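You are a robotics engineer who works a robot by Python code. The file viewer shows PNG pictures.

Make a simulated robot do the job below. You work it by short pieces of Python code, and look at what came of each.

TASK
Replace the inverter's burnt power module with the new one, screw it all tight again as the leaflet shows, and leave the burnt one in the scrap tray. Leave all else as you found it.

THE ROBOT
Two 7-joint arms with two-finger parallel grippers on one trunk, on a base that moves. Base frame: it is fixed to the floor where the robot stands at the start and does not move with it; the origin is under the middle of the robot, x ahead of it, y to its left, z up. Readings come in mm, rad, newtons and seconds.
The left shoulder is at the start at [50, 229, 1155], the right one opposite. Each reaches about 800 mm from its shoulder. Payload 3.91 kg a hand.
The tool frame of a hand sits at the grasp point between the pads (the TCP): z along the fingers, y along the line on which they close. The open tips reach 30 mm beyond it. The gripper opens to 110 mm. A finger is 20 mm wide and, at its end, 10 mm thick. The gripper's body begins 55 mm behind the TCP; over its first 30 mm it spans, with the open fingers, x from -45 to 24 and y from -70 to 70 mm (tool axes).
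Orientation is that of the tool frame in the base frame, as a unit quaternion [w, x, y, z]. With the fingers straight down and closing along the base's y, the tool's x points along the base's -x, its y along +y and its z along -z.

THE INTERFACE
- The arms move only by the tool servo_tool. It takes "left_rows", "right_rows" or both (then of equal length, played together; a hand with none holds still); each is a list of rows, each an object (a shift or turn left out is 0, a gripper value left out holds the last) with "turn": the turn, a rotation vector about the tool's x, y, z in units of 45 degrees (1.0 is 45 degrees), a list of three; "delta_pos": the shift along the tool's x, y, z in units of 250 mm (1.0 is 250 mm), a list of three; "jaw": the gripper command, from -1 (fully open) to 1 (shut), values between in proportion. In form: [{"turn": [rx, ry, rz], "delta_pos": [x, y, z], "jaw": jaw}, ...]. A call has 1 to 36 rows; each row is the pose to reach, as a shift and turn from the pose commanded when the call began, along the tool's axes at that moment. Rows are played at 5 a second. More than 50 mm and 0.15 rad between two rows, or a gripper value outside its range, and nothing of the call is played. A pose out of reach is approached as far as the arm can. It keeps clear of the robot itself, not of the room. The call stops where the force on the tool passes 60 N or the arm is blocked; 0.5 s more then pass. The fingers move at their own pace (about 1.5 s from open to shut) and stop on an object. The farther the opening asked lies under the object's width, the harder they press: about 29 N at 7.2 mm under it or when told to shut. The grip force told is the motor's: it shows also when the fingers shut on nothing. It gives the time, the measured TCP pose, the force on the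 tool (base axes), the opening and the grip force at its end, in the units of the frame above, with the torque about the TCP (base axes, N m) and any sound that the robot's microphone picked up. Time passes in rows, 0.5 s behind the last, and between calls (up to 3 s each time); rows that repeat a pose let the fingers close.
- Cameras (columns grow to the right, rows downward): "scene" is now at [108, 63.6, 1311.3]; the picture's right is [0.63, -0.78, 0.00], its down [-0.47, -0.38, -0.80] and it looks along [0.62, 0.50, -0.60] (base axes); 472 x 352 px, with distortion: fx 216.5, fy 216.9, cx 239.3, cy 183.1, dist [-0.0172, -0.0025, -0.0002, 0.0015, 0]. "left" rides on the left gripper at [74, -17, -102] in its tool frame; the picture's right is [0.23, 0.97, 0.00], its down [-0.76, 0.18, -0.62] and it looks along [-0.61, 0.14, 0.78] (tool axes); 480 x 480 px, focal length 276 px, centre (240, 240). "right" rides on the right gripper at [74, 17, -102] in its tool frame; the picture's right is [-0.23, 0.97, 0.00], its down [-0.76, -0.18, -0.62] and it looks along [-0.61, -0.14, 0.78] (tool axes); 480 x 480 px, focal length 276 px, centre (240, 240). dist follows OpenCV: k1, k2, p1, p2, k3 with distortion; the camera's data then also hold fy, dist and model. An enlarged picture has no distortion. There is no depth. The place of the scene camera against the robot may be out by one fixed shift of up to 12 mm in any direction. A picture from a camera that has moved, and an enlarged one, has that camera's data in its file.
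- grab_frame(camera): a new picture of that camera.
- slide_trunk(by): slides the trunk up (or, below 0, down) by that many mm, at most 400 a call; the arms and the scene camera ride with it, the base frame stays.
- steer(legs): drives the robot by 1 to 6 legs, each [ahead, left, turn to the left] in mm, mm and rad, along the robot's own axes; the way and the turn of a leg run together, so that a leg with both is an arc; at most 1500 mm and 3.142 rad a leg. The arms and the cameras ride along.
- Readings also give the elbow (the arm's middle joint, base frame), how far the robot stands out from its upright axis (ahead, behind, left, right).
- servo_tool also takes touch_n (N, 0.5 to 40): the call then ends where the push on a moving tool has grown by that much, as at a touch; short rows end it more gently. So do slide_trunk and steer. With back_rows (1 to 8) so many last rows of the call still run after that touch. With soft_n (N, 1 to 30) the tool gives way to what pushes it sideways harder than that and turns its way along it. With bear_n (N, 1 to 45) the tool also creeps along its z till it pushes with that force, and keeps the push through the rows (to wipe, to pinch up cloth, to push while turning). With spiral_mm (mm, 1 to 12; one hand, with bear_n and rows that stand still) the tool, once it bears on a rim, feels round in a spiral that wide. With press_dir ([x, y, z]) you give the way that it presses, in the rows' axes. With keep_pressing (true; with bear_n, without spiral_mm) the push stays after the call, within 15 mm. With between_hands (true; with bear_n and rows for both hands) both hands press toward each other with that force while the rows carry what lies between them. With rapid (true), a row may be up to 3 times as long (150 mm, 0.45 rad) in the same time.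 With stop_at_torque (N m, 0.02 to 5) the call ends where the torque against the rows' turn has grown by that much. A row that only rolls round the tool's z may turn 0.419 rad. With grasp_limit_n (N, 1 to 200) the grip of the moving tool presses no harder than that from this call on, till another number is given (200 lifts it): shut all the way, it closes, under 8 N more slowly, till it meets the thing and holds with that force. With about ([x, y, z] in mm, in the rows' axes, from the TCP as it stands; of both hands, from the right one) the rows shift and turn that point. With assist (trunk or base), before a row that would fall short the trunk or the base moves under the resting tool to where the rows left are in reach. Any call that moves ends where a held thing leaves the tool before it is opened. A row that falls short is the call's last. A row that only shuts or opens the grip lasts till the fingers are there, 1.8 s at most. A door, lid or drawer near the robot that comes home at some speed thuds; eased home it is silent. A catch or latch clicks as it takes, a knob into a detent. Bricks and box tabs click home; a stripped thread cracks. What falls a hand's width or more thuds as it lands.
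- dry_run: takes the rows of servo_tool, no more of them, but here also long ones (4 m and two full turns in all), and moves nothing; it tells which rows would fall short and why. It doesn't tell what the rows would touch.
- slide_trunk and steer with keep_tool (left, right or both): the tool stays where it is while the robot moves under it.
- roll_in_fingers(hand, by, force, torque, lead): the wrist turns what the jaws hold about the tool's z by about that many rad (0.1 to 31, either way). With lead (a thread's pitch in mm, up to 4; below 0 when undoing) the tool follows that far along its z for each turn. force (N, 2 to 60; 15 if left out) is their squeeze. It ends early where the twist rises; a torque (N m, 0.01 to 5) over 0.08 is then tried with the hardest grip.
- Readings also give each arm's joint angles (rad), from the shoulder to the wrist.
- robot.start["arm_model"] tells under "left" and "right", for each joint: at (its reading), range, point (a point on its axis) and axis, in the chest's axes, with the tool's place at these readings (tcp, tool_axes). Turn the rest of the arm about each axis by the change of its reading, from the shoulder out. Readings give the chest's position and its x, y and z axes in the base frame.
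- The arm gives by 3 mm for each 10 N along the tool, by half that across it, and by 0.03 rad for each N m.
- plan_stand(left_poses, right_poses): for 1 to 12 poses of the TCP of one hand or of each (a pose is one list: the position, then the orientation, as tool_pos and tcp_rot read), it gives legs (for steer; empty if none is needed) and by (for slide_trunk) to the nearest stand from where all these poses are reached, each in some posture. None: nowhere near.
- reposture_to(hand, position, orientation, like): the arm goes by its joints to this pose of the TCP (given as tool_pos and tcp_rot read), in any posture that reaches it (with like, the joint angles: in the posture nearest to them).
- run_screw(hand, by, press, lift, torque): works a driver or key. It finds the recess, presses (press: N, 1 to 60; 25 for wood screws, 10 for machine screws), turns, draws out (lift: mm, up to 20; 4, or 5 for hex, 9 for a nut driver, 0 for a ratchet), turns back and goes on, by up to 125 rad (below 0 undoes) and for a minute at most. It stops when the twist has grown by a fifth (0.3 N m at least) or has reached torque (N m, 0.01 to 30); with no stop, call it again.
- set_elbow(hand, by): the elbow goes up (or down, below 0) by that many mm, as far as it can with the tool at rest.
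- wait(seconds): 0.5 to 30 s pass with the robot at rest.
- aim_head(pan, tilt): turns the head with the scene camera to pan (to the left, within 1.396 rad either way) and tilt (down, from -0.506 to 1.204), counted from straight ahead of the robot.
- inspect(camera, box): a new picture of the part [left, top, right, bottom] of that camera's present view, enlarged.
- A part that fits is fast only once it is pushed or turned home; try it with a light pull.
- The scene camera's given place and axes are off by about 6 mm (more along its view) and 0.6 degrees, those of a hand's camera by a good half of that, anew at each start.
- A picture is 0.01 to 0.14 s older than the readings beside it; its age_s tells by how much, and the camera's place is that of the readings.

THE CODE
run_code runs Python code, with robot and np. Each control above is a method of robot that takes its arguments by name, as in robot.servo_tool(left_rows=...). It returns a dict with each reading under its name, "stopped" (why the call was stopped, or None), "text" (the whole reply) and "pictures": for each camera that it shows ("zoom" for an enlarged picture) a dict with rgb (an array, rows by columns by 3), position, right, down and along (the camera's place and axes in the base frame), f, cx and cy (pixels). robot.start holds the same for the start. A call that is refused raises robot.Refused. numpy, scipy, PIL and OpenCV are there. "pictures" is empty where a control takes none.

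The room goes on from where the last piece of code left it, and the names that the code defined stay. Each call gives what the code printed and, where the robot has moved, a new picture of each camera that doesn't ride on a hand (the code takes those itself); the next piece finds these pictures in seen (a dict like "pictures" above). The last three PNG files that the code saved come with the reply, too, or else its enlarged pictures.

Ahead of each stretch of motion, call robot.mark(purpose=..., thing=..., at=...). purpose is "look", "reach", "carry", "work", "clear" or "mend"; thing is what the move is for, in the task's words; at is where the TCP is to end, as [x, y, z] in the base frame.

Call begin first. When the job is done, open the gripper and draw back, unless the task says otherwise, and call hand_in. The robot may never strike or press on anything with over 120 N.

Request:
begin()

```text
The code runs in /workdir/runs/start0.
time: 0.0
left_tool_pos: [346.4, 420.9, 1002.0]
left_tcp_rot: [0.0, 0.0, 1.0, 0.0]
left_wrist_force: [0.8, -0.3, -0.1]
left_torque: [-0.03, 0.01, -0.02]
left_grip_width: 109.8
left_grip_force: 0.1
left_joint angles: [0.03, 1.66, 0.042, 2.037, 1.682, -1.593, 0.468]
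left_elbow: [67.6, 538.8, 1187.2]
right_tool_pos: [415.2, 33.2, 1102.5]
right_tcp_rot: [0.0, 0.001, 1.0, 0.001]
right_wrist_force: [-0.4, 0.2, -0.2]
right_torque: [-0.01, 0.01, -0.01]
right_grip_width: 110.0
right_grip_force: 0.0
right_joint angles: [1.749, 0.133, -1.346, 1.517, -1.403, 1.824, -1.714]
right_elbow: [350.7, -251.2, 1210.8]
trunk travel left (down, up): [-375.0, 128.0]
robot x, y, heading: [-1.4, -4.3, 0.002]
stands out: [460.0, 295.0, 600.0, 310.0]
chest position: [-0.0, 0.2, 1155.8]
chest axes: [[1.0, 0.0, 0.0], [0.0, 1.0, 0.0], [0.0, 0.0, 1.0]]
head pan, tilt: [0.681, 0.646]
at 0 s; pictures: scene
```

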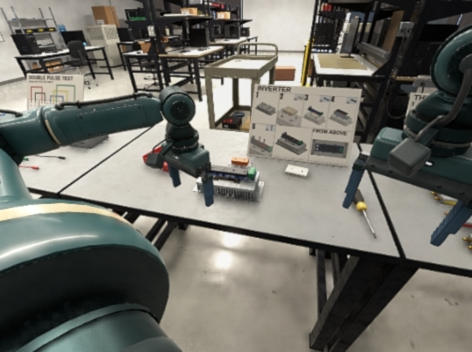

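```python
from PIL import Image
print(robot.start.keys())
def save(p,name,scale=1):
    im=Image.fromarray(np.asarray(p['rgb']).astype(np.uint8))
    if scale!=1: im=im.resize((int(im.width*scale),int(im.height*scale)),Image.LANCZOS)
    im.save(name)
r=robot.inspect(camera='scene',box=[240,75,370,175])
print(r['text']); z=r['pictures']['zoom']; print({k:v for k,v in z.items() if k!='rgb'}, z['rgb'].shape)
save(z,'a.png')
r=robot.inspect(camera='scene',box=[185,145,275,212]); save(r['pictures']['zoom'],'b.png')
r=robot.grab_frame(camera='scene'); save(r['pictures']['scene'],'c.png',2.5)
print(r['text'])
```

```text
dict_keys(['stopped', 'text', 'time', 'left_tool_pos', 'left_tcp_rot', 'left_wrist_force', 'left_torque', 'left_grip_width', 'left_grip_force', 'left_joint angles', 'left_elbow', 'right_tool_pos', 'right_tcp_rot', 'right_wrist_force', 'right_torque', 'right_grip_width', 'right_grip_force', 'right_joint angles', 'right_elbow', 'trunk travel left (down, up)', 'robot x, y, heading', 'stands out', 'chest position', 'chest axes', 'head pan, tilt', 'pictures', 'arm_model'])
3.48 times; it has an f, cx and cy of its own
{'position': array([ 108. ,   63.6, 1311.3]), 'right': array([ 0.6287, -0.7777,  0.    ]), 'down': array([-0.4682, -0.3785, -0.7985]), 'along': array([ 0.6209,  0.502 , -0.6021]), 'f': 753.1, 'cx': 5.6, 'cy': 378.9, 'age_s': 0.027} (351, 472, 3)
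taken
at 0 s; pictures: a.png, b.png, c.png
```

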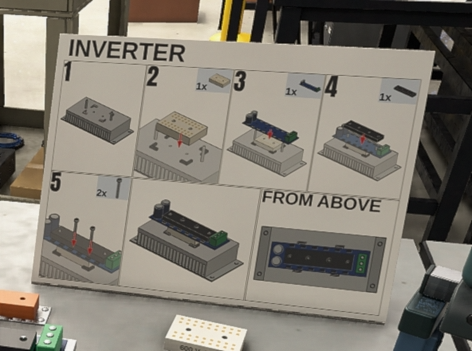

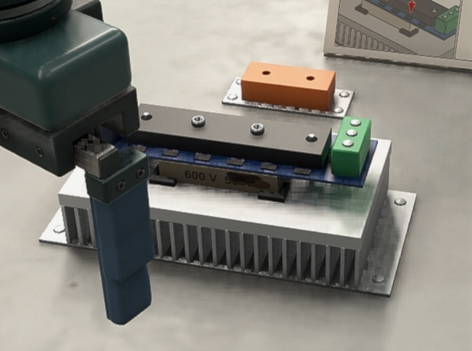

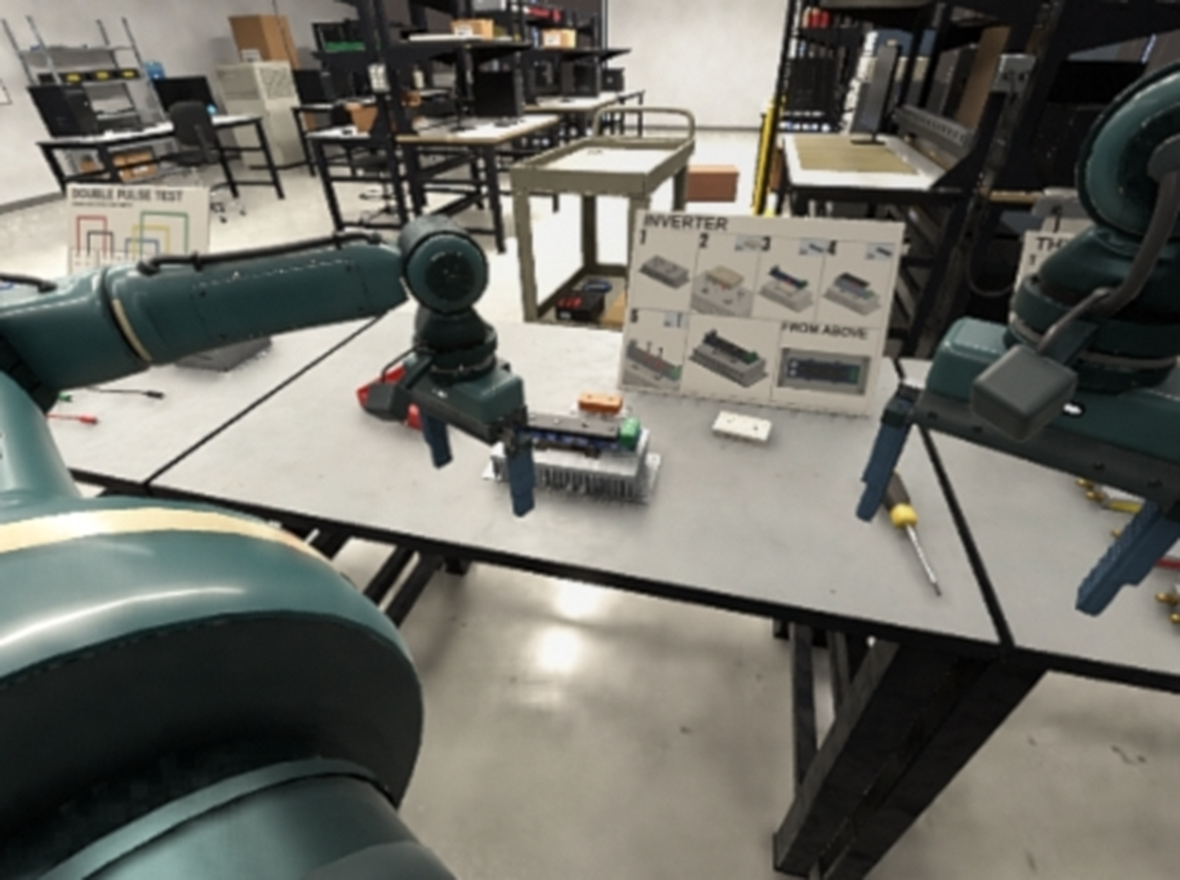

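```python
def zoom(cam,box,name=None,scale=1):
    r=robot.inspect(camera=cam,box=[int(b) for b in box]); z=r['pictures']['zoom']
    if name: save(z,name,scale)
    return z
def mosaic(zs,name,cols=2,scale=1.5):
    ims=[Image.fromarray(np.asarray(z['rgb']).astype(np.uint8)) for z in zs]
    w=max(i.width for i in ims);h=max(i.height for i in ims)
    rows=(len(ims)+cols-1)//cols
    M=Image.new('RGB',(w*cols,h*rows))
    for k,i in enumerate(ims): M.paste(i,((k%cols)*w,(k//cols)*h))
    M=M.resize((int(M.width*scale),int(M.height*scale)),Image.LANCZOS); M.save(name)
zs=[zoom('scene',b) for b in ([252,90,306,130],[298,92,362,134],[246,120,306,162],[300,124,356,166])]
mosaic(zs[:2],'a.png',2,1.7); mosaic(zs[2:],'b.png',2,1.7)
zs=[zoom('scene',b) for b in ([275,155,320,187],[345,180,390,245],[135,135,185,180],[195,150,270,205])]
mosaic(zs,'c.png',2,1.5)
```

```text
at 0 s; pictures: a.png, b.png, c.png
```

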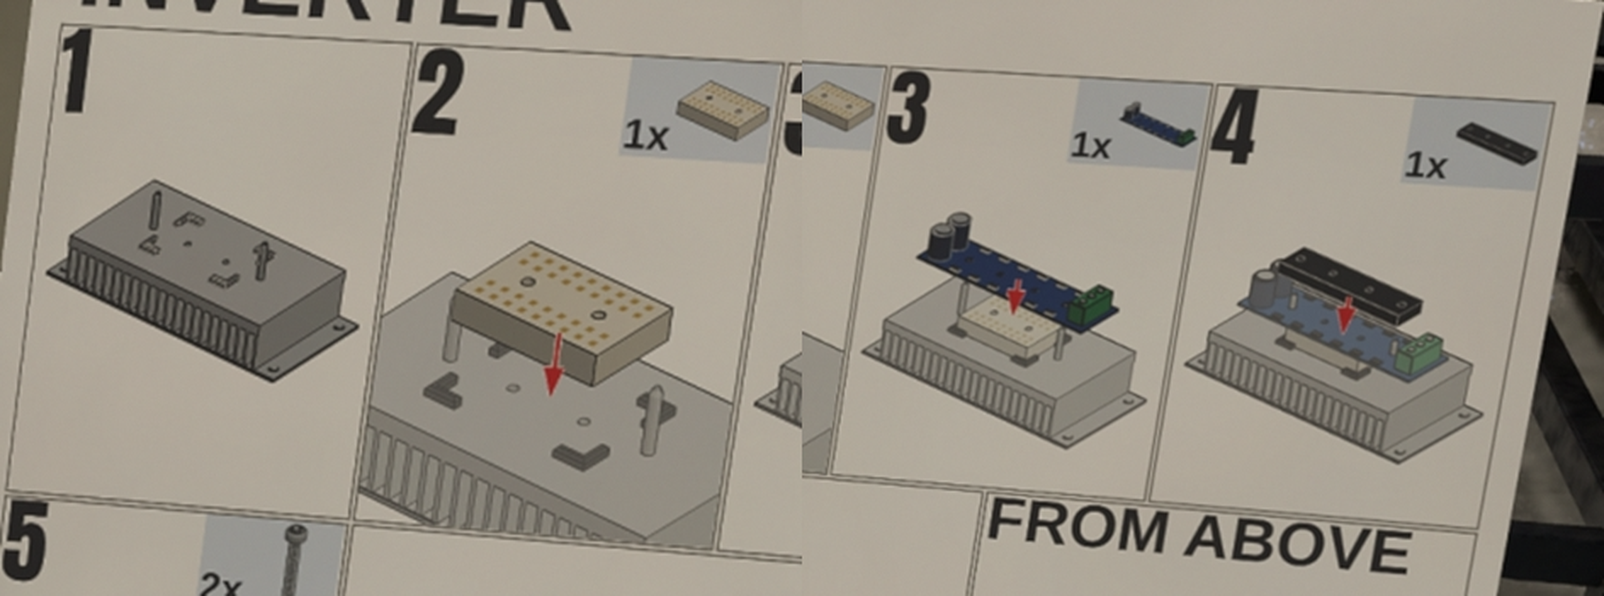

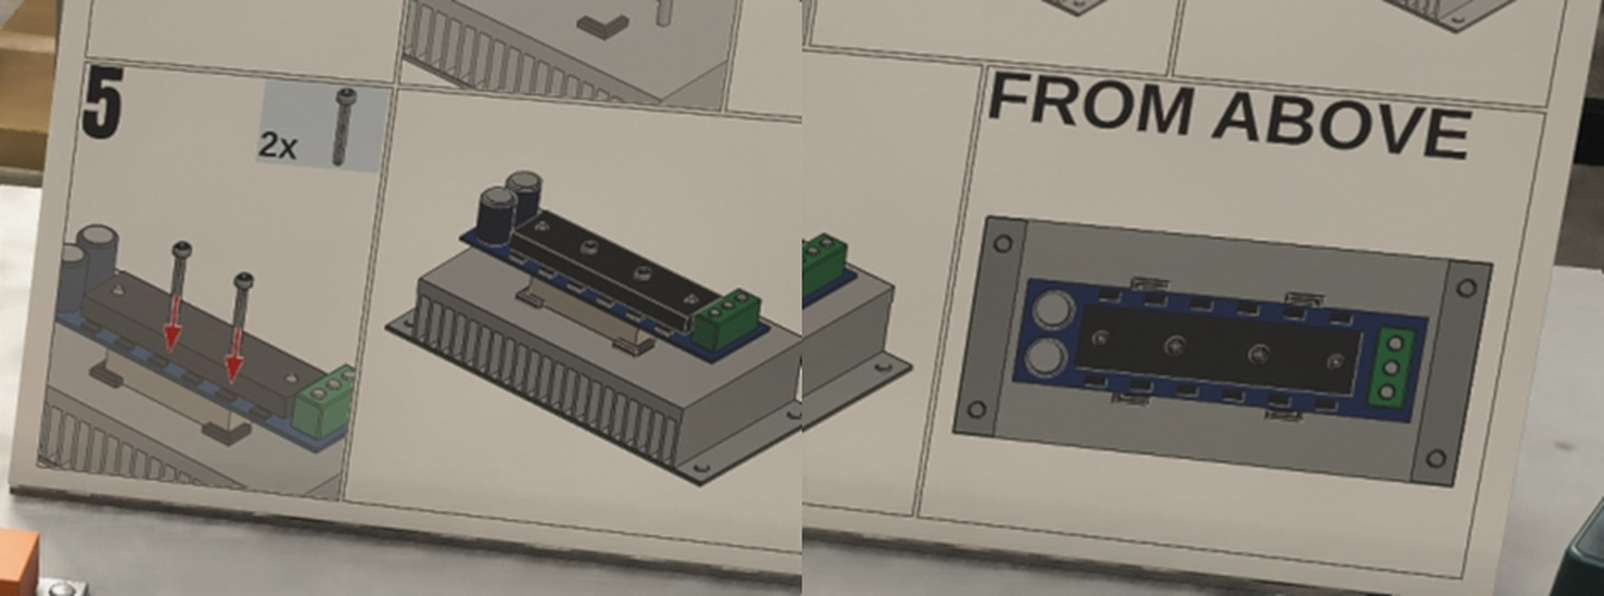

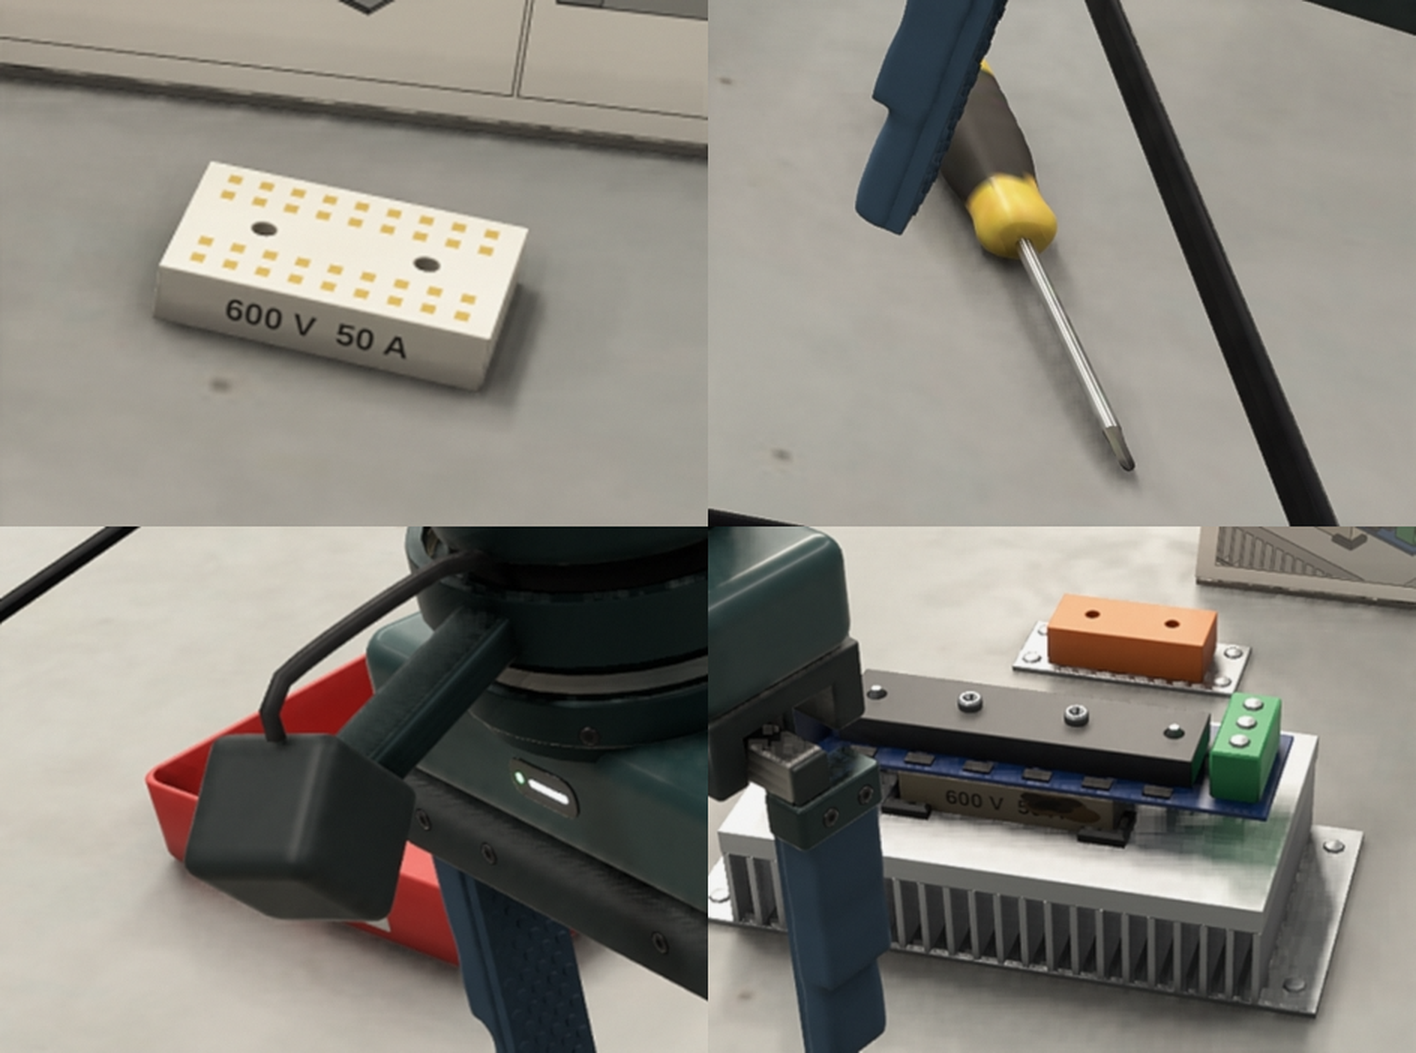

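```python
L=robot.grab_frame(camera='left')['pictures']['left']; save(L,'a.png',2)
R=robot.grab_frame(camera='right')['pictures']['right']; save(R,'b.png',2)
for p in (L,R): print({k:v for k,v in p.items() if k!='rgb'})
print(robot.start['arm_model'])
```

```text
{'position': array([ 272. ,  403.5, 1105.6]), 'right': array([-2.281e-01,  9.736e-01,  1.000e-04]), 'down': array([0.7616, 0.1784, 0.623 ]), 'along': array([ 0.6065,  0.1421, -0.7822]), 'f': 276.3, 'cx': 240.0, 'cy': 240.0, 'age_s': 0.043}
{'position': array([ 342.9,   50.1, 1204. ]), 'right': array([2.266e-01, 9.740e-01, 4.000e-04]), 'down': array([ 0.7611, -0.1773,  0.6239]), 'along': array([ 0.6078, -0.1411, -0.7815]), 'f': 276.3, 'cx': 240.0, 'cy': 240.0, 'age_s': 0.041}
{'left': {'at': [0.02915, 1.65963, 0.04102, 2.0361, 1.6818, -1.59349, 0.46722], 'range': [[-1.15192, 2.96706], [-0.40143, 2.56563], [-2.56563, 2.56563], [0.03491, 2.51327], [-2.86234, 2.86234], [-2.00713, 2.00713], [-3.00197, 3.00197]], 'point': [[50.0, 164.6, 0.0], [50.0, 229.0, 0.0], [49.8, 321.6, 8.2], [69.1, 537.7, 28.9], [163.7, 512.3, 33.3], [345.8, 420.4, 37.9], [345.8, 420.4, -17.1]], 'axis': [[0.0, -1.0, 0.0], [0.9996, 0.0, 0.0292], [0.0026, -0.9961, -0.0887], [0.0701, 0.0886, -0.9936], [-0.8926, 0.4503, -0.0228], [-0.4504, -0.8928, 0.0001], [-0.0001, 0.0001, 1.0]], 'slides': [False, False, False, False, False, False, False], 'tcp': [345.8, 420.4, -152.1], 'tool_axes': [[-1.0, 0.0, -0.0001], [0.0, 1.0, -0.0001], [0.0001, -0.0001, -1.0]]}, 'right': {'at': [1.74847, 0.13177, -1.346, 1.51756, -1.4029, 1.82439, -1.71426], 'range': [[-1.15192, 2.96706], [-0.40143, 2.56563], [-2.56563, 2.56563], [0.03491, 2.51327], [-2.86234, 2.86234], [-2.00713, 2.00713], [-3.00197, 3.00197]], 'point': [[50.0, -164.6, 0.0], [50.0, -229.0, 0.0], [140.7,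 -241.2, 16.3], [354.2, -250.4, 59.2], [386.9, -162.1, 86.5], [415.2, 33.3, 137.7], [415.2, 33.3, 82.7]], 'axis': [[0.0, -1.0, 0.0], [0.1767, 0.0, -0.9843], [0.9757, -0.1314, 0.1752], [-0.2011, -0.221, 0.9543], [0.1385, 0.958, 0.2511], [-0.9897, 0.1432, -0.0003], [0.0003, 0.0002, -1.0]], 'slides': [False, False, False, False, False, False, False], 'tcp': [415.2, 33.4, -52.3], 'tool_axes': [[-1.0, 0.0002, -0.0003], [0.0002, 1.0, 0.0002], [0.0003, 0.0002, -1.0]]}}
at 0 s; pictures: a.png, b.png
```

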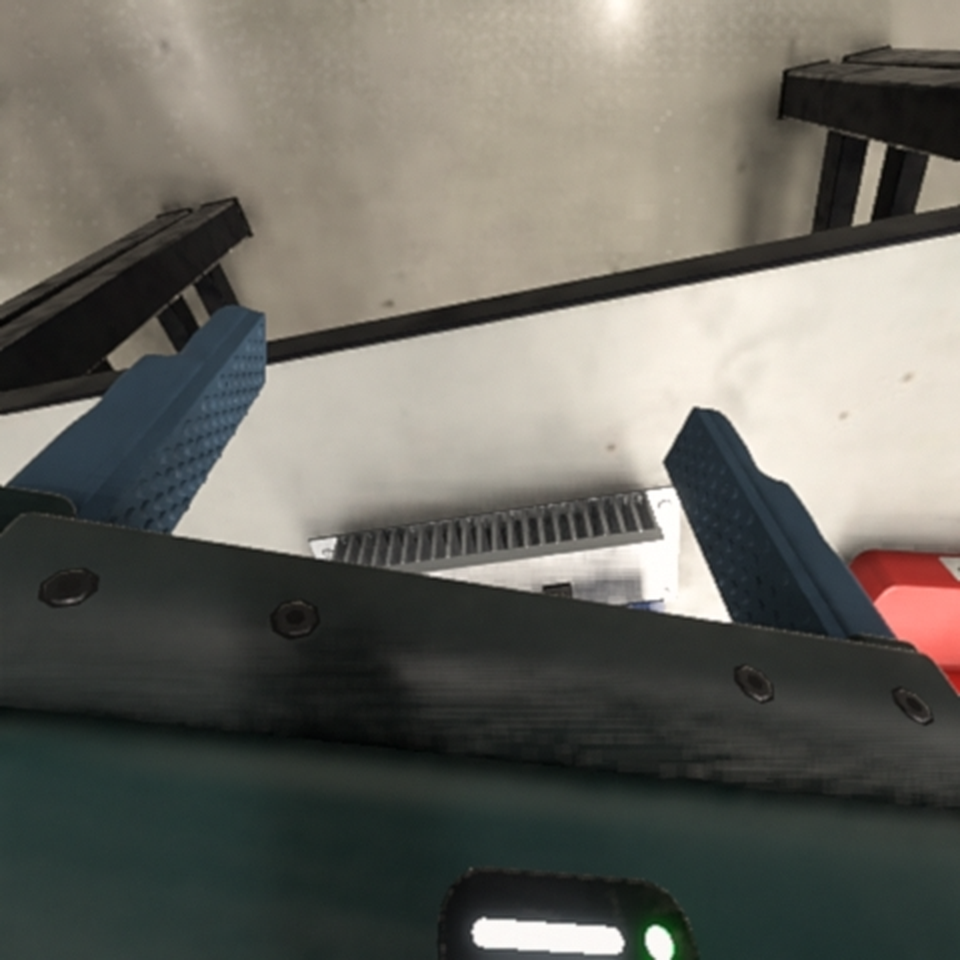

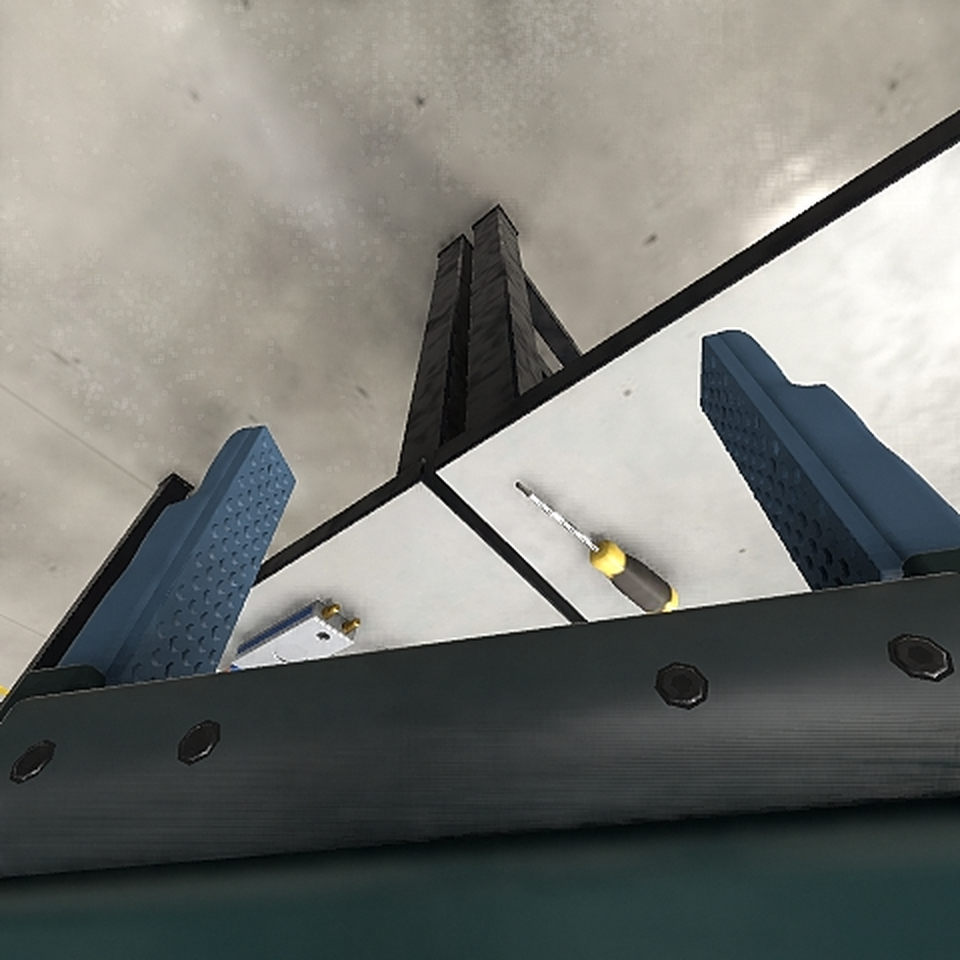

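```python
import cv2
from scipy.spatial.transform import Rotation as Rot
np.set_printoptions(precision=2,suppress=True,linewidth=160)
def ray(p,u,v):
    if 'dist' in p:
        K=np.array([[p['f'],0,p['cx']],[0,p['fy'],p['cy']],[0,0,1.]])
        x,y=cv2.undistortPoints(np.array([[[u,v]]],float),K,np.array(p['dist'],float))[0,0]
    else:
        x=(u-p['cx'])/p['f']; y=(v-p['cy'])/p['f']
    d=np.array(p['along'])+x*np.array(p['right'])+y*np.array(p['down'])
    return np.array(p['position'],float),d/np.linalg.norm(d)
def onz(p,u,v,z):
    o,d=ray(p,u,v); return o+d*(z-o[2])/d[2]
def tri(*obs):
    A=np.zeros((3,3));b=np.zeros(3);rs=[ray(*o) for o in obs]
    for o,d in rs:
        M=np.eye(3)-np.outer(d,d);A+=M;b+=M@o
    X=np.linalg.solve(A,b)
    return X,[round(float(np.linalg.norm(np.cross(X-o,d))),2) for o,d in rs]
def proj(p,X):
    d=np.array(X,float)-p['position']; z=d@p['along']
    return np.array([p['cx']+p['f']*(d@p['right'])/z,p['cy']+p.get('fy',p['f'])*(d@p['down'])/z])
from PIL import ImageDraw
def gsave(p,name,scale=2,step=20,pts=None):
    im=Image.fromarray(np.asarray(p['rgb']).astype(np.uint8)); w,h=im.size
    im=im.resize((int(w*scale),int(h*scale)),Image.BICUBIC); d=ImageDraw.Draw(im)
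    if pts is not None:
        for X in pts:
            u,v=(proj(p,X) if len(X)==3 else np.array(X))*scale
            d.line([u-5,v,u+5,v],fill=(255,0,255));d.line([u,v-5,u,v+5],fill=(255,0,255))
    im.save(name)
S_sd=zoom('scene',[335,180,400,245]); gsave(S_sd,'a.png')
R_sd=zoom('right',[250,230,350,330]); gsave(R_sd,'b.png')
R_tip=zoom('right',[245,225,300,280]); gsave(R_tip,'c.png')
print(S_sd['rgb'].shape,R_sd['rgb'].shape)
```

```text
(351, 472, 3) (480, 480, 3)
at 0 s; pictures: a.png, b.png, c.png
```

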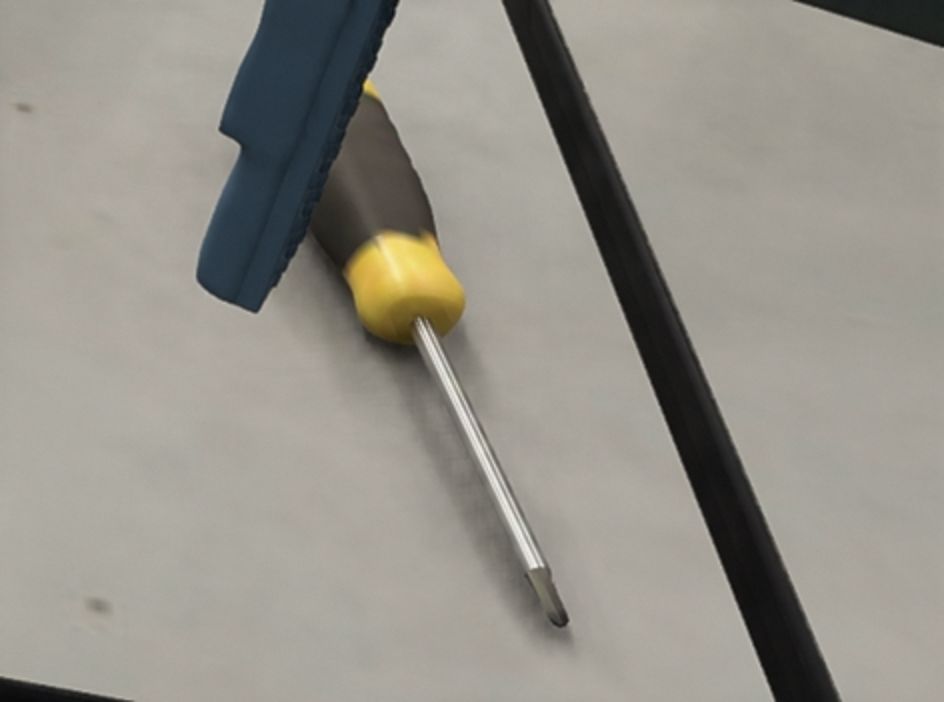

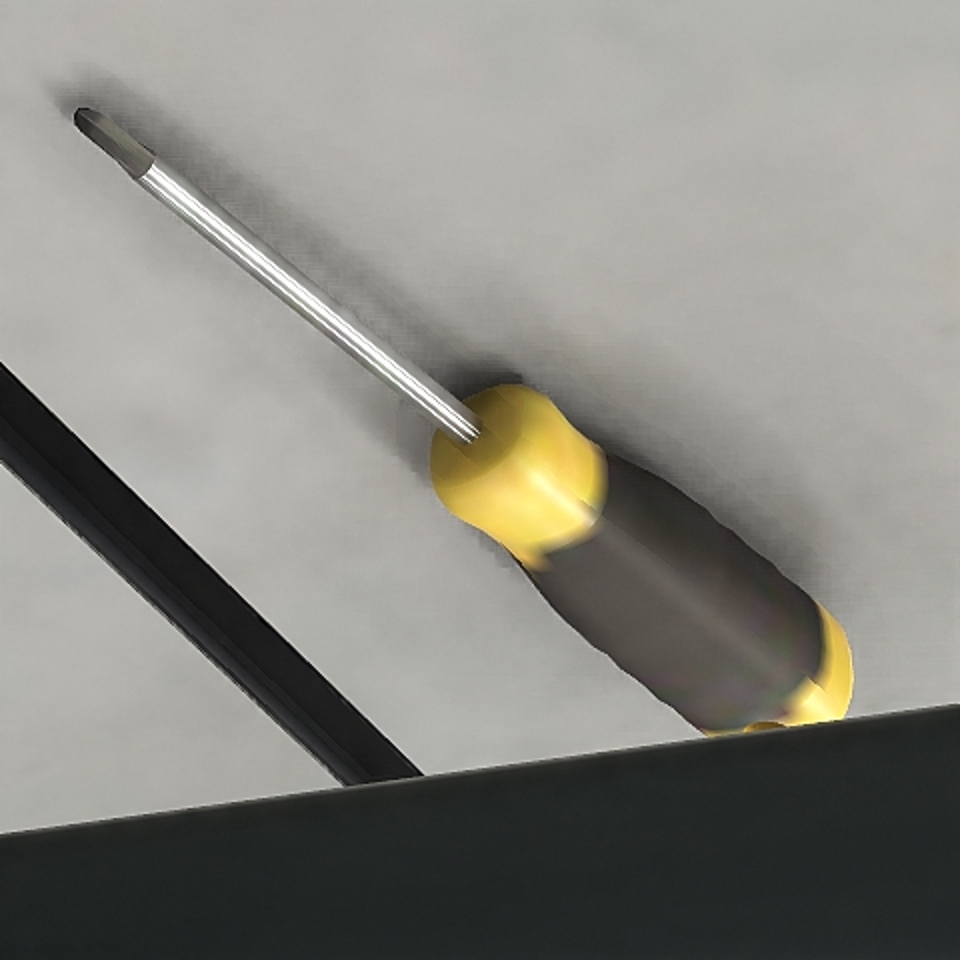

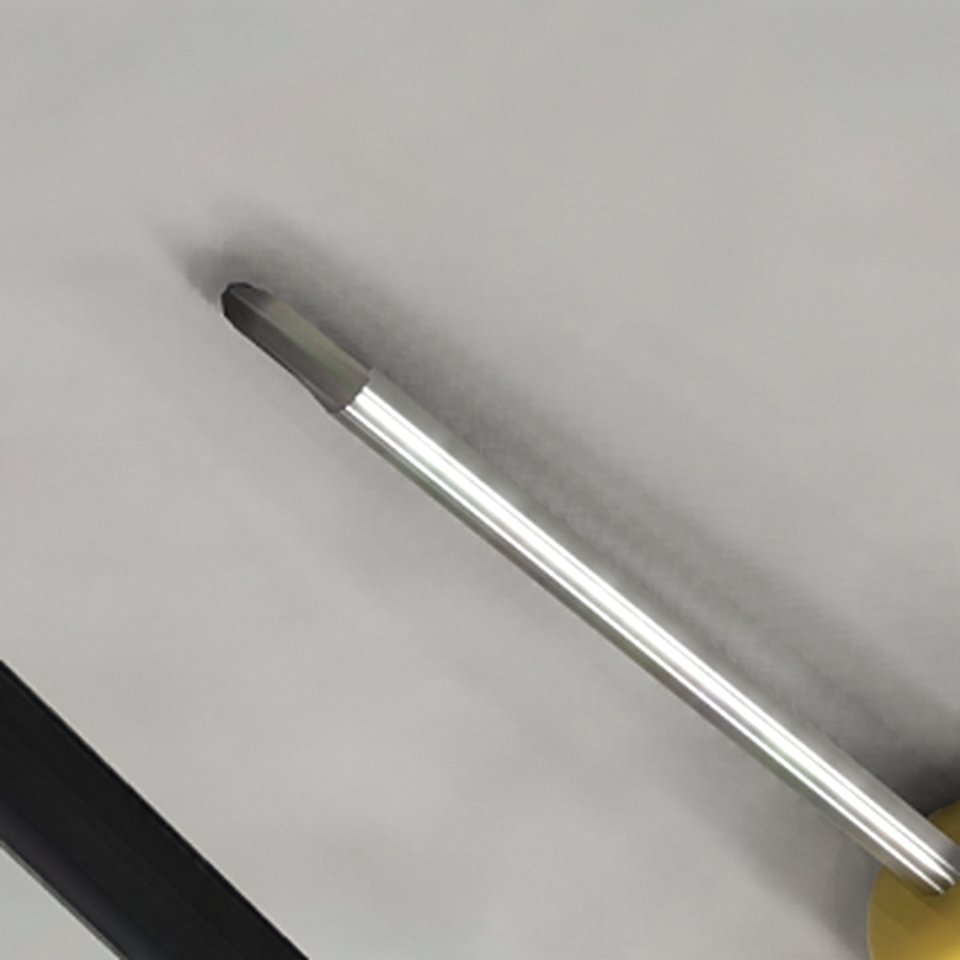

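```python
print('tip',tri((S_sd,562/2,623/2),(R_sd,78/2,113/2)))
print('neck',tri((S_sd,538/2,570/2),(R_sd,146/2,168/2)))
print('root',tri((S_sd,421/2,322/2),(R_sd,473/2,433/2)))
print('spot',tri((S_sd,98/2,605/2),(R,627/2,393/2)))
print('spot2',tri((S_sd,23/2,107/2),(R,742/2,551/2)))
L_inv=zoom('left',[150,230,350,330]); gsave(L_inv,'a.png')
S_inv=zoom('scene',[188,150,270,208]); gsave(S_inv,'b.png',3)
```

```text
tip (array([641.44,  12.18, 834.16]), [0.65, 0.65])
neck (array([658.22,  21.35, 832.6 ]), [1.04, 1.04])
root (array([743.7 ,  71.88, 829.15]), [2.52, 2.52])
spot (array([569.59, 108.05, 838.64]), [2.7, 2.7])
spot2 (array([758.53, 200.31, 840.53]), [4.78, 4.78])
at 0 s; pictures: a.png, b.png
```

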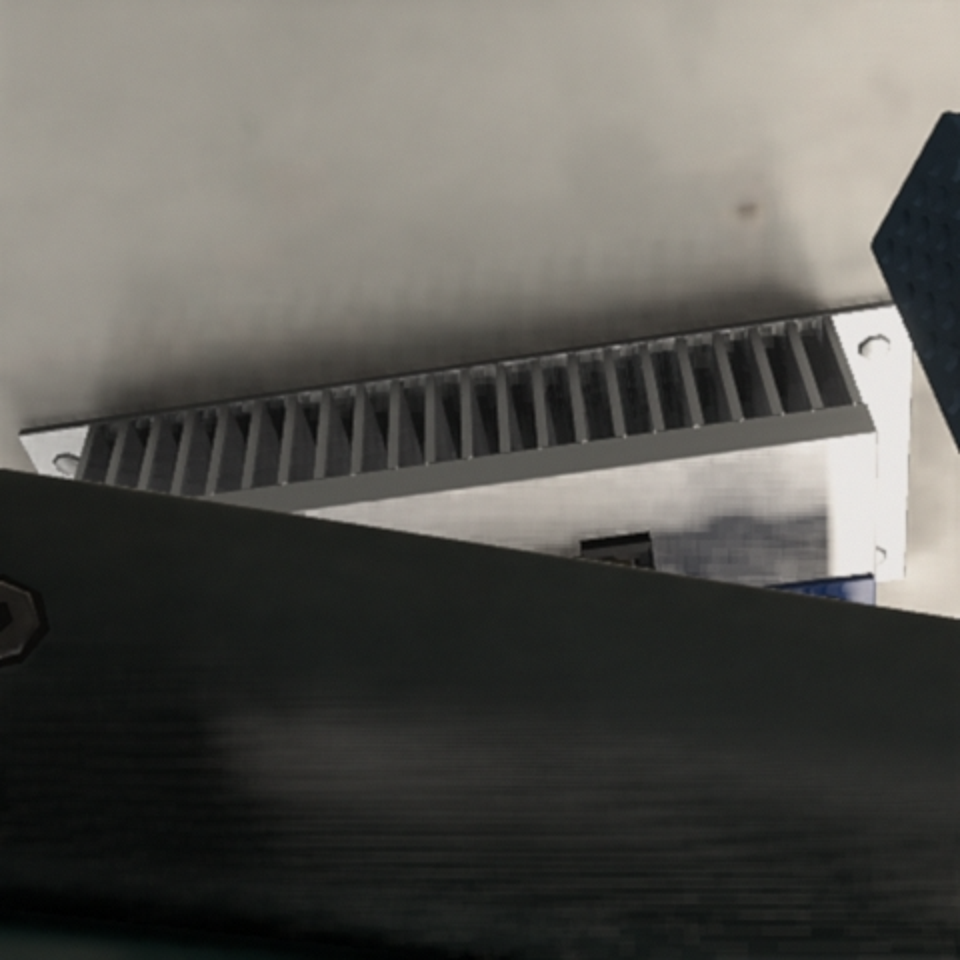

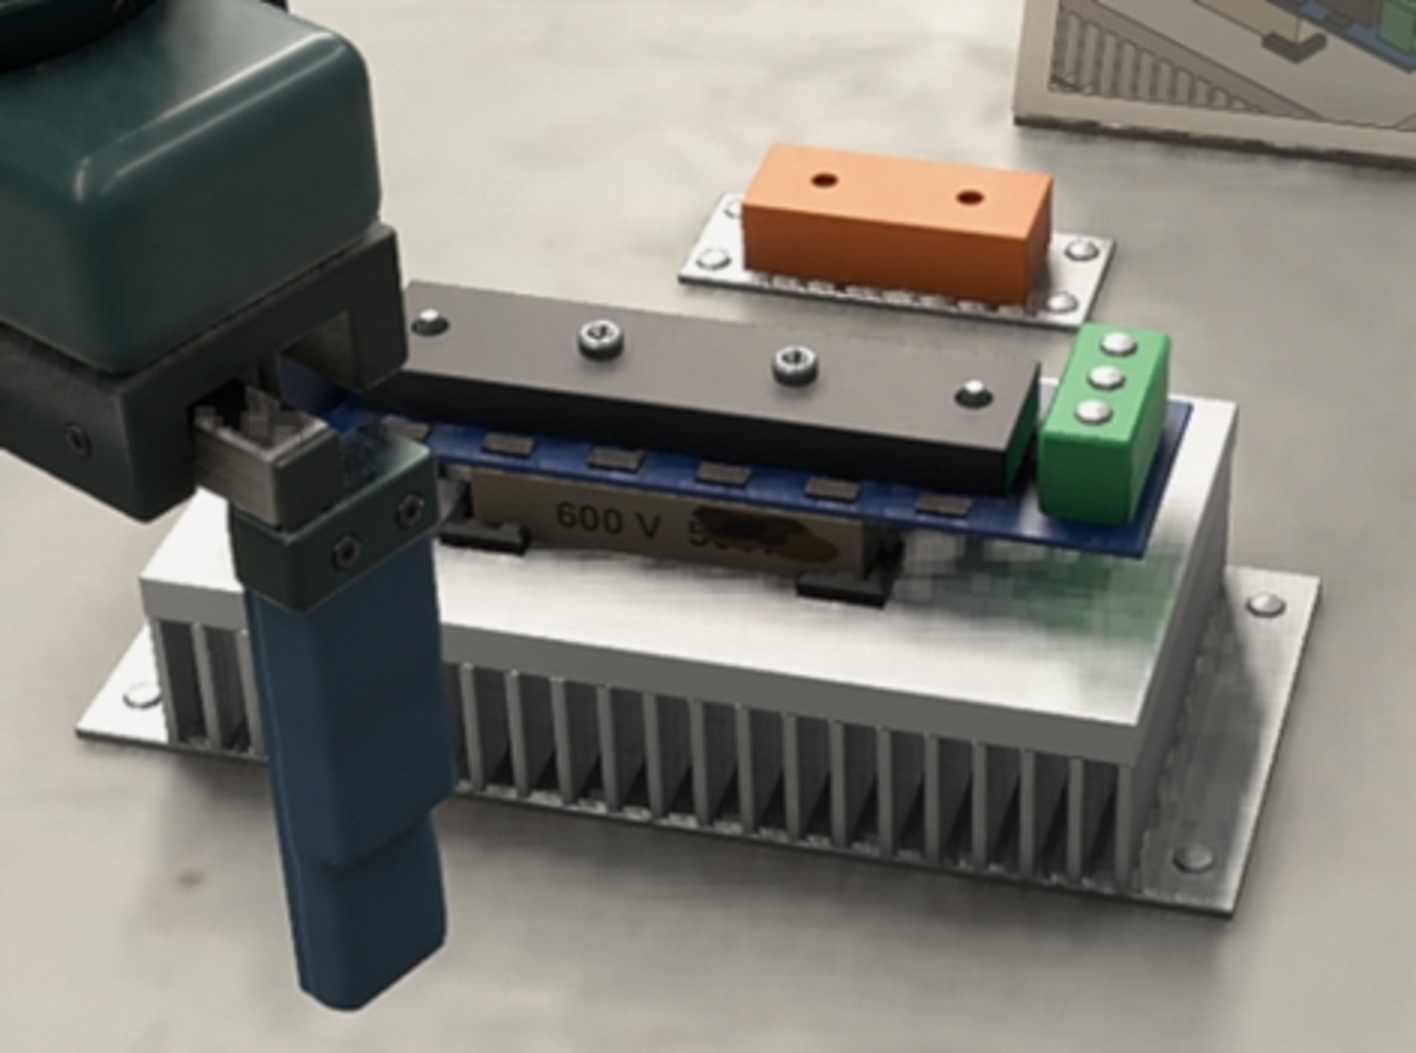

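```python
def t(a,b): return tri((S_inv,a[0]/3,a[1]/3),(L_inv,b[0]/2,b[1]/2))
print('base FR',t((1232,911),(20,433)))
print('base FL',t((77,731),(897,303)))
print('bolt FR',t((1192,857),(67,464)))
print('bolt FL',t((141,693),(875,346)))
print('top FL',t((140,576),(874,432)))
print('spot',t((190,878),(747,210)))
for z in (835,):
    for n,(u,v) in dict(FR=(1232,911),FL=(77,731),BR=(1321,577),oFL=(680,278),oFR=(1085,324),oBR=(1114,240),leafL=(1016,122)).items():
        print(n,onz(S_inv,u/3,v/3,z))
sc=robot.grab_frame(camera='scene')['pictures']['scene']
print(sc.keys())
for n,(u,v) in dict(edgeL=(150,487),edgeR=(1005,640),mod=(740,430),trayL=(360,405),trayR=(420,430),leafR=(875,415),leafL=(620,388),backL=(380,315),backR=(895,360)).items():
    print(n,onz(sc,u/2.5,v/2.5,835))
```

```text
base FR (array([566.37, 349.18, 830.42]), [0.87, 0.87])
base FL (array([484.76, 595.06, 800.35]), [1.67, 1.67])
bolt FR (array([573.64, 363.55, 832.08]), [0.29, 0.29])
bolt FL (array([506.38, 599.65, 794.85]), [1.91, 1.91])
top FL (array([501.48, 585.25, 838.51]), [0.21, 0.21])
spot (array([463.9 , 538.1 , 802.28]), [3.35, 3.35])
FR [563.19 346.91 835.  ]
FL [461.12 559.7  835.  ]
BR [662.91 392.98 835.  ]
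oFL [666.53 578.65 835.  ]
oFR [711.13 491.32 835.  ]
oBR [745.71 508.18 835.  ]
leafL [776.25 561.42 835.  ]
dict_keys(['position', 'right', 'down', 'along', 'f', 'cx', 'cy', 'fy', 'dist', 'model', 'age_s', 'rgb'])
edgeL [156.14 901.67 835.  ]
edgeR [619.86 -54.59 835.  ]
mod [795.02 333.22 835.  ]
trayL [460.94 866.34 835.  ]
trayR [479.07 724.34 835.  ]
leafR [974.16 181.39 835.  ]
leafL [781.74 559.05 835.  ]
backL [ 704.83 1182.03  835.  ]
backR [1202.52  212.09  835.  ]
at 0 s; pictures: none, as the robot has not moved
```

```python
P0=dict(sc=sc,L=L,R=R,S_inv=S_inv,S_sd=S_sd,R_sd=R_sd,L_inv=L_inv)
P0['S_mod']=zoom('scene',[262,145,338,202])
P0['S_tray']=zoom('scene',[120,125,196,182])
P0['L_tray']=zoom('left',[400,250,480,330])
th=np.radians(25.9)
def nu(X): return np.array([X[0]*np.cos(th)+X[1]*np.sin(th),-X[0]*np.sin(th)+X[1]*np.cos(th),X[2]])
def B(n,u,z): return np.array([n*np.cos(th)-u*np.sin(th),n*np.sin(th)+u*np.cos(th),z])
for n,(p,u,v,z) in dict(legR1=(R,497,207,0),legR2=(R,460,236,0),legR_L=(L,240,200,0),legL=(L,783,70,0),legL2=(L,783,118,0),tray=(L,852,552,860),trayb=(L,960,560,860)).items():
    print(n,nu(onz(p,u/2,v/2,z)))
for z in (800,815,830,845):
    print(z,'edge L',nu(onz(L,266/2,364/2,z)),nu(onz(L,959/2,234/2,z)),'R',nu(onz(R,440/2,470/2,z)),nu(onz(R,959/2,138/2,z)),'S',nu(onz(sc,150/2.5,484/2.5,z)),nu(onz(sc,1000/2.5,641/2.5,z)))
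def quat(Rm):
    q=Rot.from_matrix(Rm).as_quat(); return [float(q[3]),float(q[0]),float(q[1]),float(q[2])]
def Rq(q): return Rot.from_quat([q[1],q[2],q[3],q[0]]).as_matrix()
def Rz(a): return Rot.from_euler('z',a).as_matrix()
RD=np.diag([-1.,1,-1])
def down(yaw_deg): return Rz(th+np.radians(yaw_deg))@RD
def pose(p,Rm): return [float(x) for x in p]+quat(Rm)
rp=[pose(B(725,-260,850),down(4)),pose(B(867,165,880),down(90)),pose(B(867,205,880),down(90)),pose(B(860,-47,855),down(90)),pose(B(790,470,880),down(90)),pose(B(715,181,900),down(90))]
lp=[pose(B(715,161,1060),down(0)),pose(B(715,201,1060),down(0))]
r=robot.plan_stand(left_poses=lp,right_poses=rp); print(r['text'])
```

```text
legR1 [ 556.29 -243.34    0.  ]
legR2 [ 551.59 -336.32    0.  ]
legR_L [ 547.25 -232.65    0.  ]
legL [565.04 711.07   0.  ]
legL2 [633.15 718.4    0.  ]
tray [720.58 418.34 860.  ]
trayb [743.68 487.4  860.  ]
800 edge L [542.18  83.93 800.  ] [553.25 470.62 800.  ] R [ 548.74 -328.81  800.  ] [556.97  98.01 800.  ] S [570.1  802.86 800.  ] [ 561.22 -338.26  800.  ]
815 edge L [536.23  91.8  815.  ] [546.76 459.5  815.  ] R [ 540.63 -320.49  815.  ] [548.55  90.48 815.  ] S [557.04 779.6  815.  ] [ 548.42 -328.04  815.  ]
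830 edge L [530.28  99.66 830.  ] [540.26 448.39 830.  ] R [ 532.52 -312.17  830.  ] [540.14  82.95 830.  ] S [543.98 756.34 830.  ] [ 535.62 -317.83  830.  ]
845 edge L [524.33 107.53 845.  ] [533.77 437.27 845.  ] R [ 524.41 -303.85  845.  ] [531.73  75.43 845.  ] S [530.92 733.08 845.  ] [ 522.82 -307.61  845.  ]
legs: None
by: None
at 0 s; pictures: scene, 021_zoom.png, 022_zoom.png, 023_zoom.png
```

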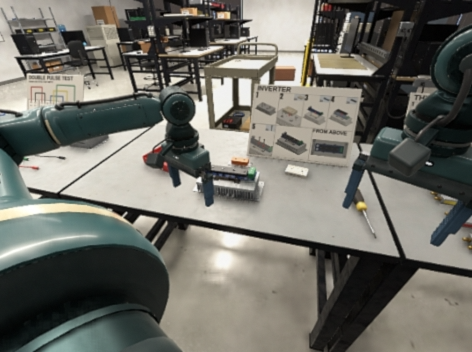

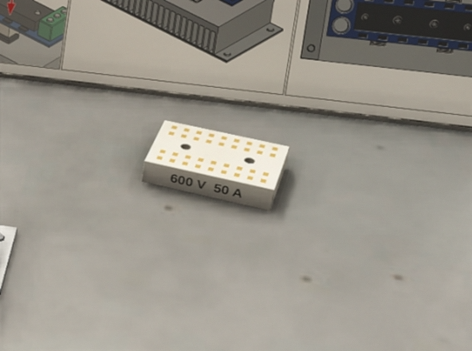

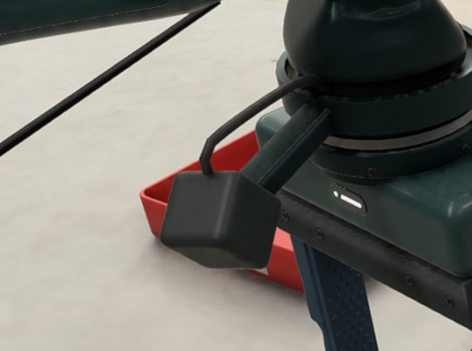

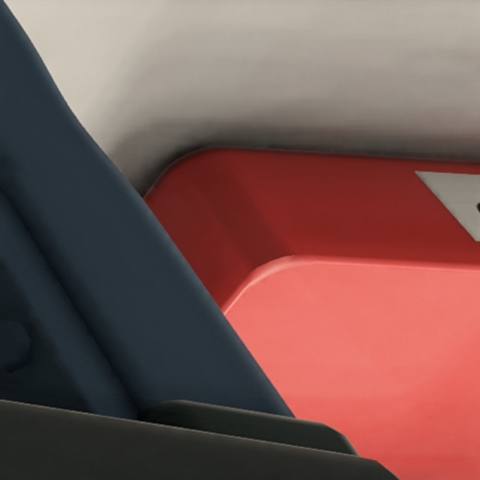

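```python
def ps(lp=None,rp=None):
    kw={}
    if lp: kw['left_poses']=lp
    if rp: kw['right_poses']=rp
    r=robot.plan_stand(**kw)
    legs=r.get('legs')
    if legs is None: return None
    x,y,h=0,0,0
    for a,l,t in legs:
        if abs(t)<1e-6: dx,dy=a,l
        else: dx=(a*np.sin(t)-l*(1-np.cos(t)))/t; dy=(a*(1-np.cos(t))+l*np.sin(t))/t
        x+=dx*np.cos(h)-dy*np.sin(h); y+=dx*np.sin(h)+dy*np.cos(h); h+=t
    return legs,r.get('by'),nu([x,y,0])[:2],np.degrees(h)
sd=pose(B(725,-260,850),down(4)); h1=pose(B(867,165,880),down(90)); h2=pose(B(867,205,880),down(90)); md=pose(B(860,-47,855),down(90)); tr=pose(B(790,470,880),down(90)); inv=pose(B(715,181,900),down(90))
print('R: h,md,inv',ps(lp,[h1,h2,md,inv]))
print('R: +sd',ps(lp,[h1,h2,md,inv,sd]))
print('R: +tr',ps(lp,[h1,h2,md,inv,tr]))
print('L: h,inv',ps([h1,h2,inv],lp))
print('L: h,inv,tr',ps([h1,h2,inv,tr],lp))
print('L: h,inv,md',ps([h1,h2,inv,md],lp))
print('far',ps(None,[pose(B(1000,200,880),down(0))]))
print('far',ps(None,[pose(B(1100,200,880),down(0))]))
```

```text
R: h,md,inv ([[225.0, 375.0, 0.0], [0.0, 0.0, 0.524]], 100.0, array([366.2 , 239.05]), np.float64(30.02298846485514))
R: +sd ([[225.0, 375.0, 0.0], [0.0, 0.0, 0.524]], 100.0, array([366.2 , 239.05]), np.float64(30.02298846485514))
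R: +tr None
L: h,inv ([[300.0, 225.0, 0.0], [0.0, 0.0, 0.262]], 0.0, array([368.15,  71.36]), np.float64(15.01149423242757))
L: h,inv,tr ([[300.0, 225.0, 0.0], [0.0, 0.0, 0.524]], 0.0, array([368.15,  71.36]), np.float64(30.02298846485514))
L: h,inv,md ([[300.0, 225.0, 0.0], [0.0, 0.0, 0.262]], 0.0, array([368.15,  71.36]), np.float64(15.01149423242757))
far ([[150.0, 375.0, 0.0], [0.0, 0.0, 1.571]], 0.0, array([298.73, 271.81]), np.float64(90.01166961505233))
far ([[1200.0, 975.0, 0.0]], 0.0, array([1505.35,  352.91]), np.float64(0.0))
at 0 s; pictures: scene
```

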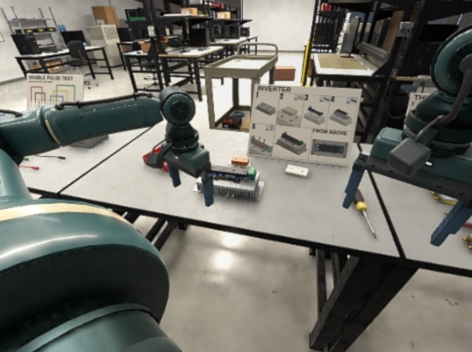

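```python
from scipy.optimize import least_squares
AM=robot.start['arm_model']
def fk(hand,q,full=False):
    m=AM[hand]; T=np.eye(4); pts=[]
    for i in range(7):
        a=np.array(m['axis'][i]);a/=np.linalg.norm(a);p=np.array(m['point'][i])
        pts.append(T[:3,:3]@p+T[:3,3])
        Rm=Rot.from_rotvec(a*(q[i]-m['at'][i])).as_matrix()
        Ti=np.eye(4);Ti[:3,:3]=Rm;Ti[:3,3]=p-Rm@p;T=T@Ti
    pos=T[:3,:3]@np.array(m['tcp'])+T[:3,3]; Rm=T[:3,:3]@np.array(m['tool_axes']).T
    return (pos,Rm,pts) if full else (pos,Rm)
def ik(hand,p,Rm,q0,w=0.3):
    rg=np.array(AM[hand]['range']); lo,hi=rg[:,0]+.03,rg[:,1]-.03
    q0=np.clip(q0,lo+1e-3,hi-1e-3)
    def f(q):
        a,b=fk(hand,q); return np.r_[a-p,200*Rot.from_matrix(b@Rm.T).as_rotvec(),w*(q-q0)]
    s=least_squares(f,q0,bounds=(lo,hi),max_nfev=60); return s.x,np.linalg.norm(s.fun[:6])
for hand in('left','right'):
    for e in (0.035,0.2,0.4,0.6,0.8):
        q=np.array(AM[hand]['at']);q[3]=e; _,_,pts=fk(hand,q,True); print(hand,e,np.linalg.norm(pts[5]-pts[1]).round(1),end='; ')
    print()
T={'sd':(735,-260,850),'h1':(867,165,880),'h2':(867,205,880),'md':(860,-47,855),'tr':(790,470,880),'inv':(715,181,900)}
for n0,u0,hd in ((360,280,0),(360,330,0),(360,360,0),(360,300,5)):
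    c,s=np.cos(np.radians(hd)),np.sin(np.radians(hd))
    shR=np.array([n0+50*c+229*s,u0+50*s-229*c,1155]);shL=np.array([n0+50*c-229*s,u0+50*s+229*c,1155])
    print(n0,u0,hd,{k:round(np.linalg.norm(np.array(v)+[0,0,190]-shR)) for k,v in T.items()},'L',round(np.linalg.norm(np.array([715,161,1250])-shL)))
for n0,u0 in ((360,0),(360,50)):
    shR=np.array([n0+50,u0-229,1155]);shL=np.array([n0+50,u0+229,1155])
    print(n0,u0,{k:round(np.linalg.norm(np.array(v)+[0,0,190]-shL)) for k,v in T.items()},'R',round(np.linalg.norm(np.array([715,201,1250])-shR)))
```

```text
left 0.035 610.6; left 0.2 610.9; left 0.4 605.8; left 0.6 594.6; left 0.8 577.4; 
right 0.035 610.6; right 0.2 610.9; right 0.4 605.8; right 0.6 594.6; right 0.8 577.4; 
360 280 0 {'sd': 464, 'h1': 479, 'h2': 490, 'md': 474, 'tr': 572, 'inv': 338} L 472
360 330 0 {'sd': 499, 'h1': 469, 'h2': 476, 'md': 486, 'tr': 536, 'inv': 322} L 510
360 360 0 {'sd': 521, 'h1': 466, 'h2': 471, 'md': 496, 'tr': 516, 'inv': 316} L 534
360 300 5 {'sd': 468, 'h1': 454, 'h2': 464, 'md': 461, 'tr': 540, 'inv': 311} L 503
360 0 {'sd': 598, 'h1': 469, 'h2': 465, 'md': 539, 'tr': 458, 'inv': 316} R 536
360 50 {'sd': 640, 'h1': 479, 'h2': 471, 'md': 566, 'tr': 434, 'inv': 327} R 496
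at 0 s; pictures: none, as the robot has not moved
```

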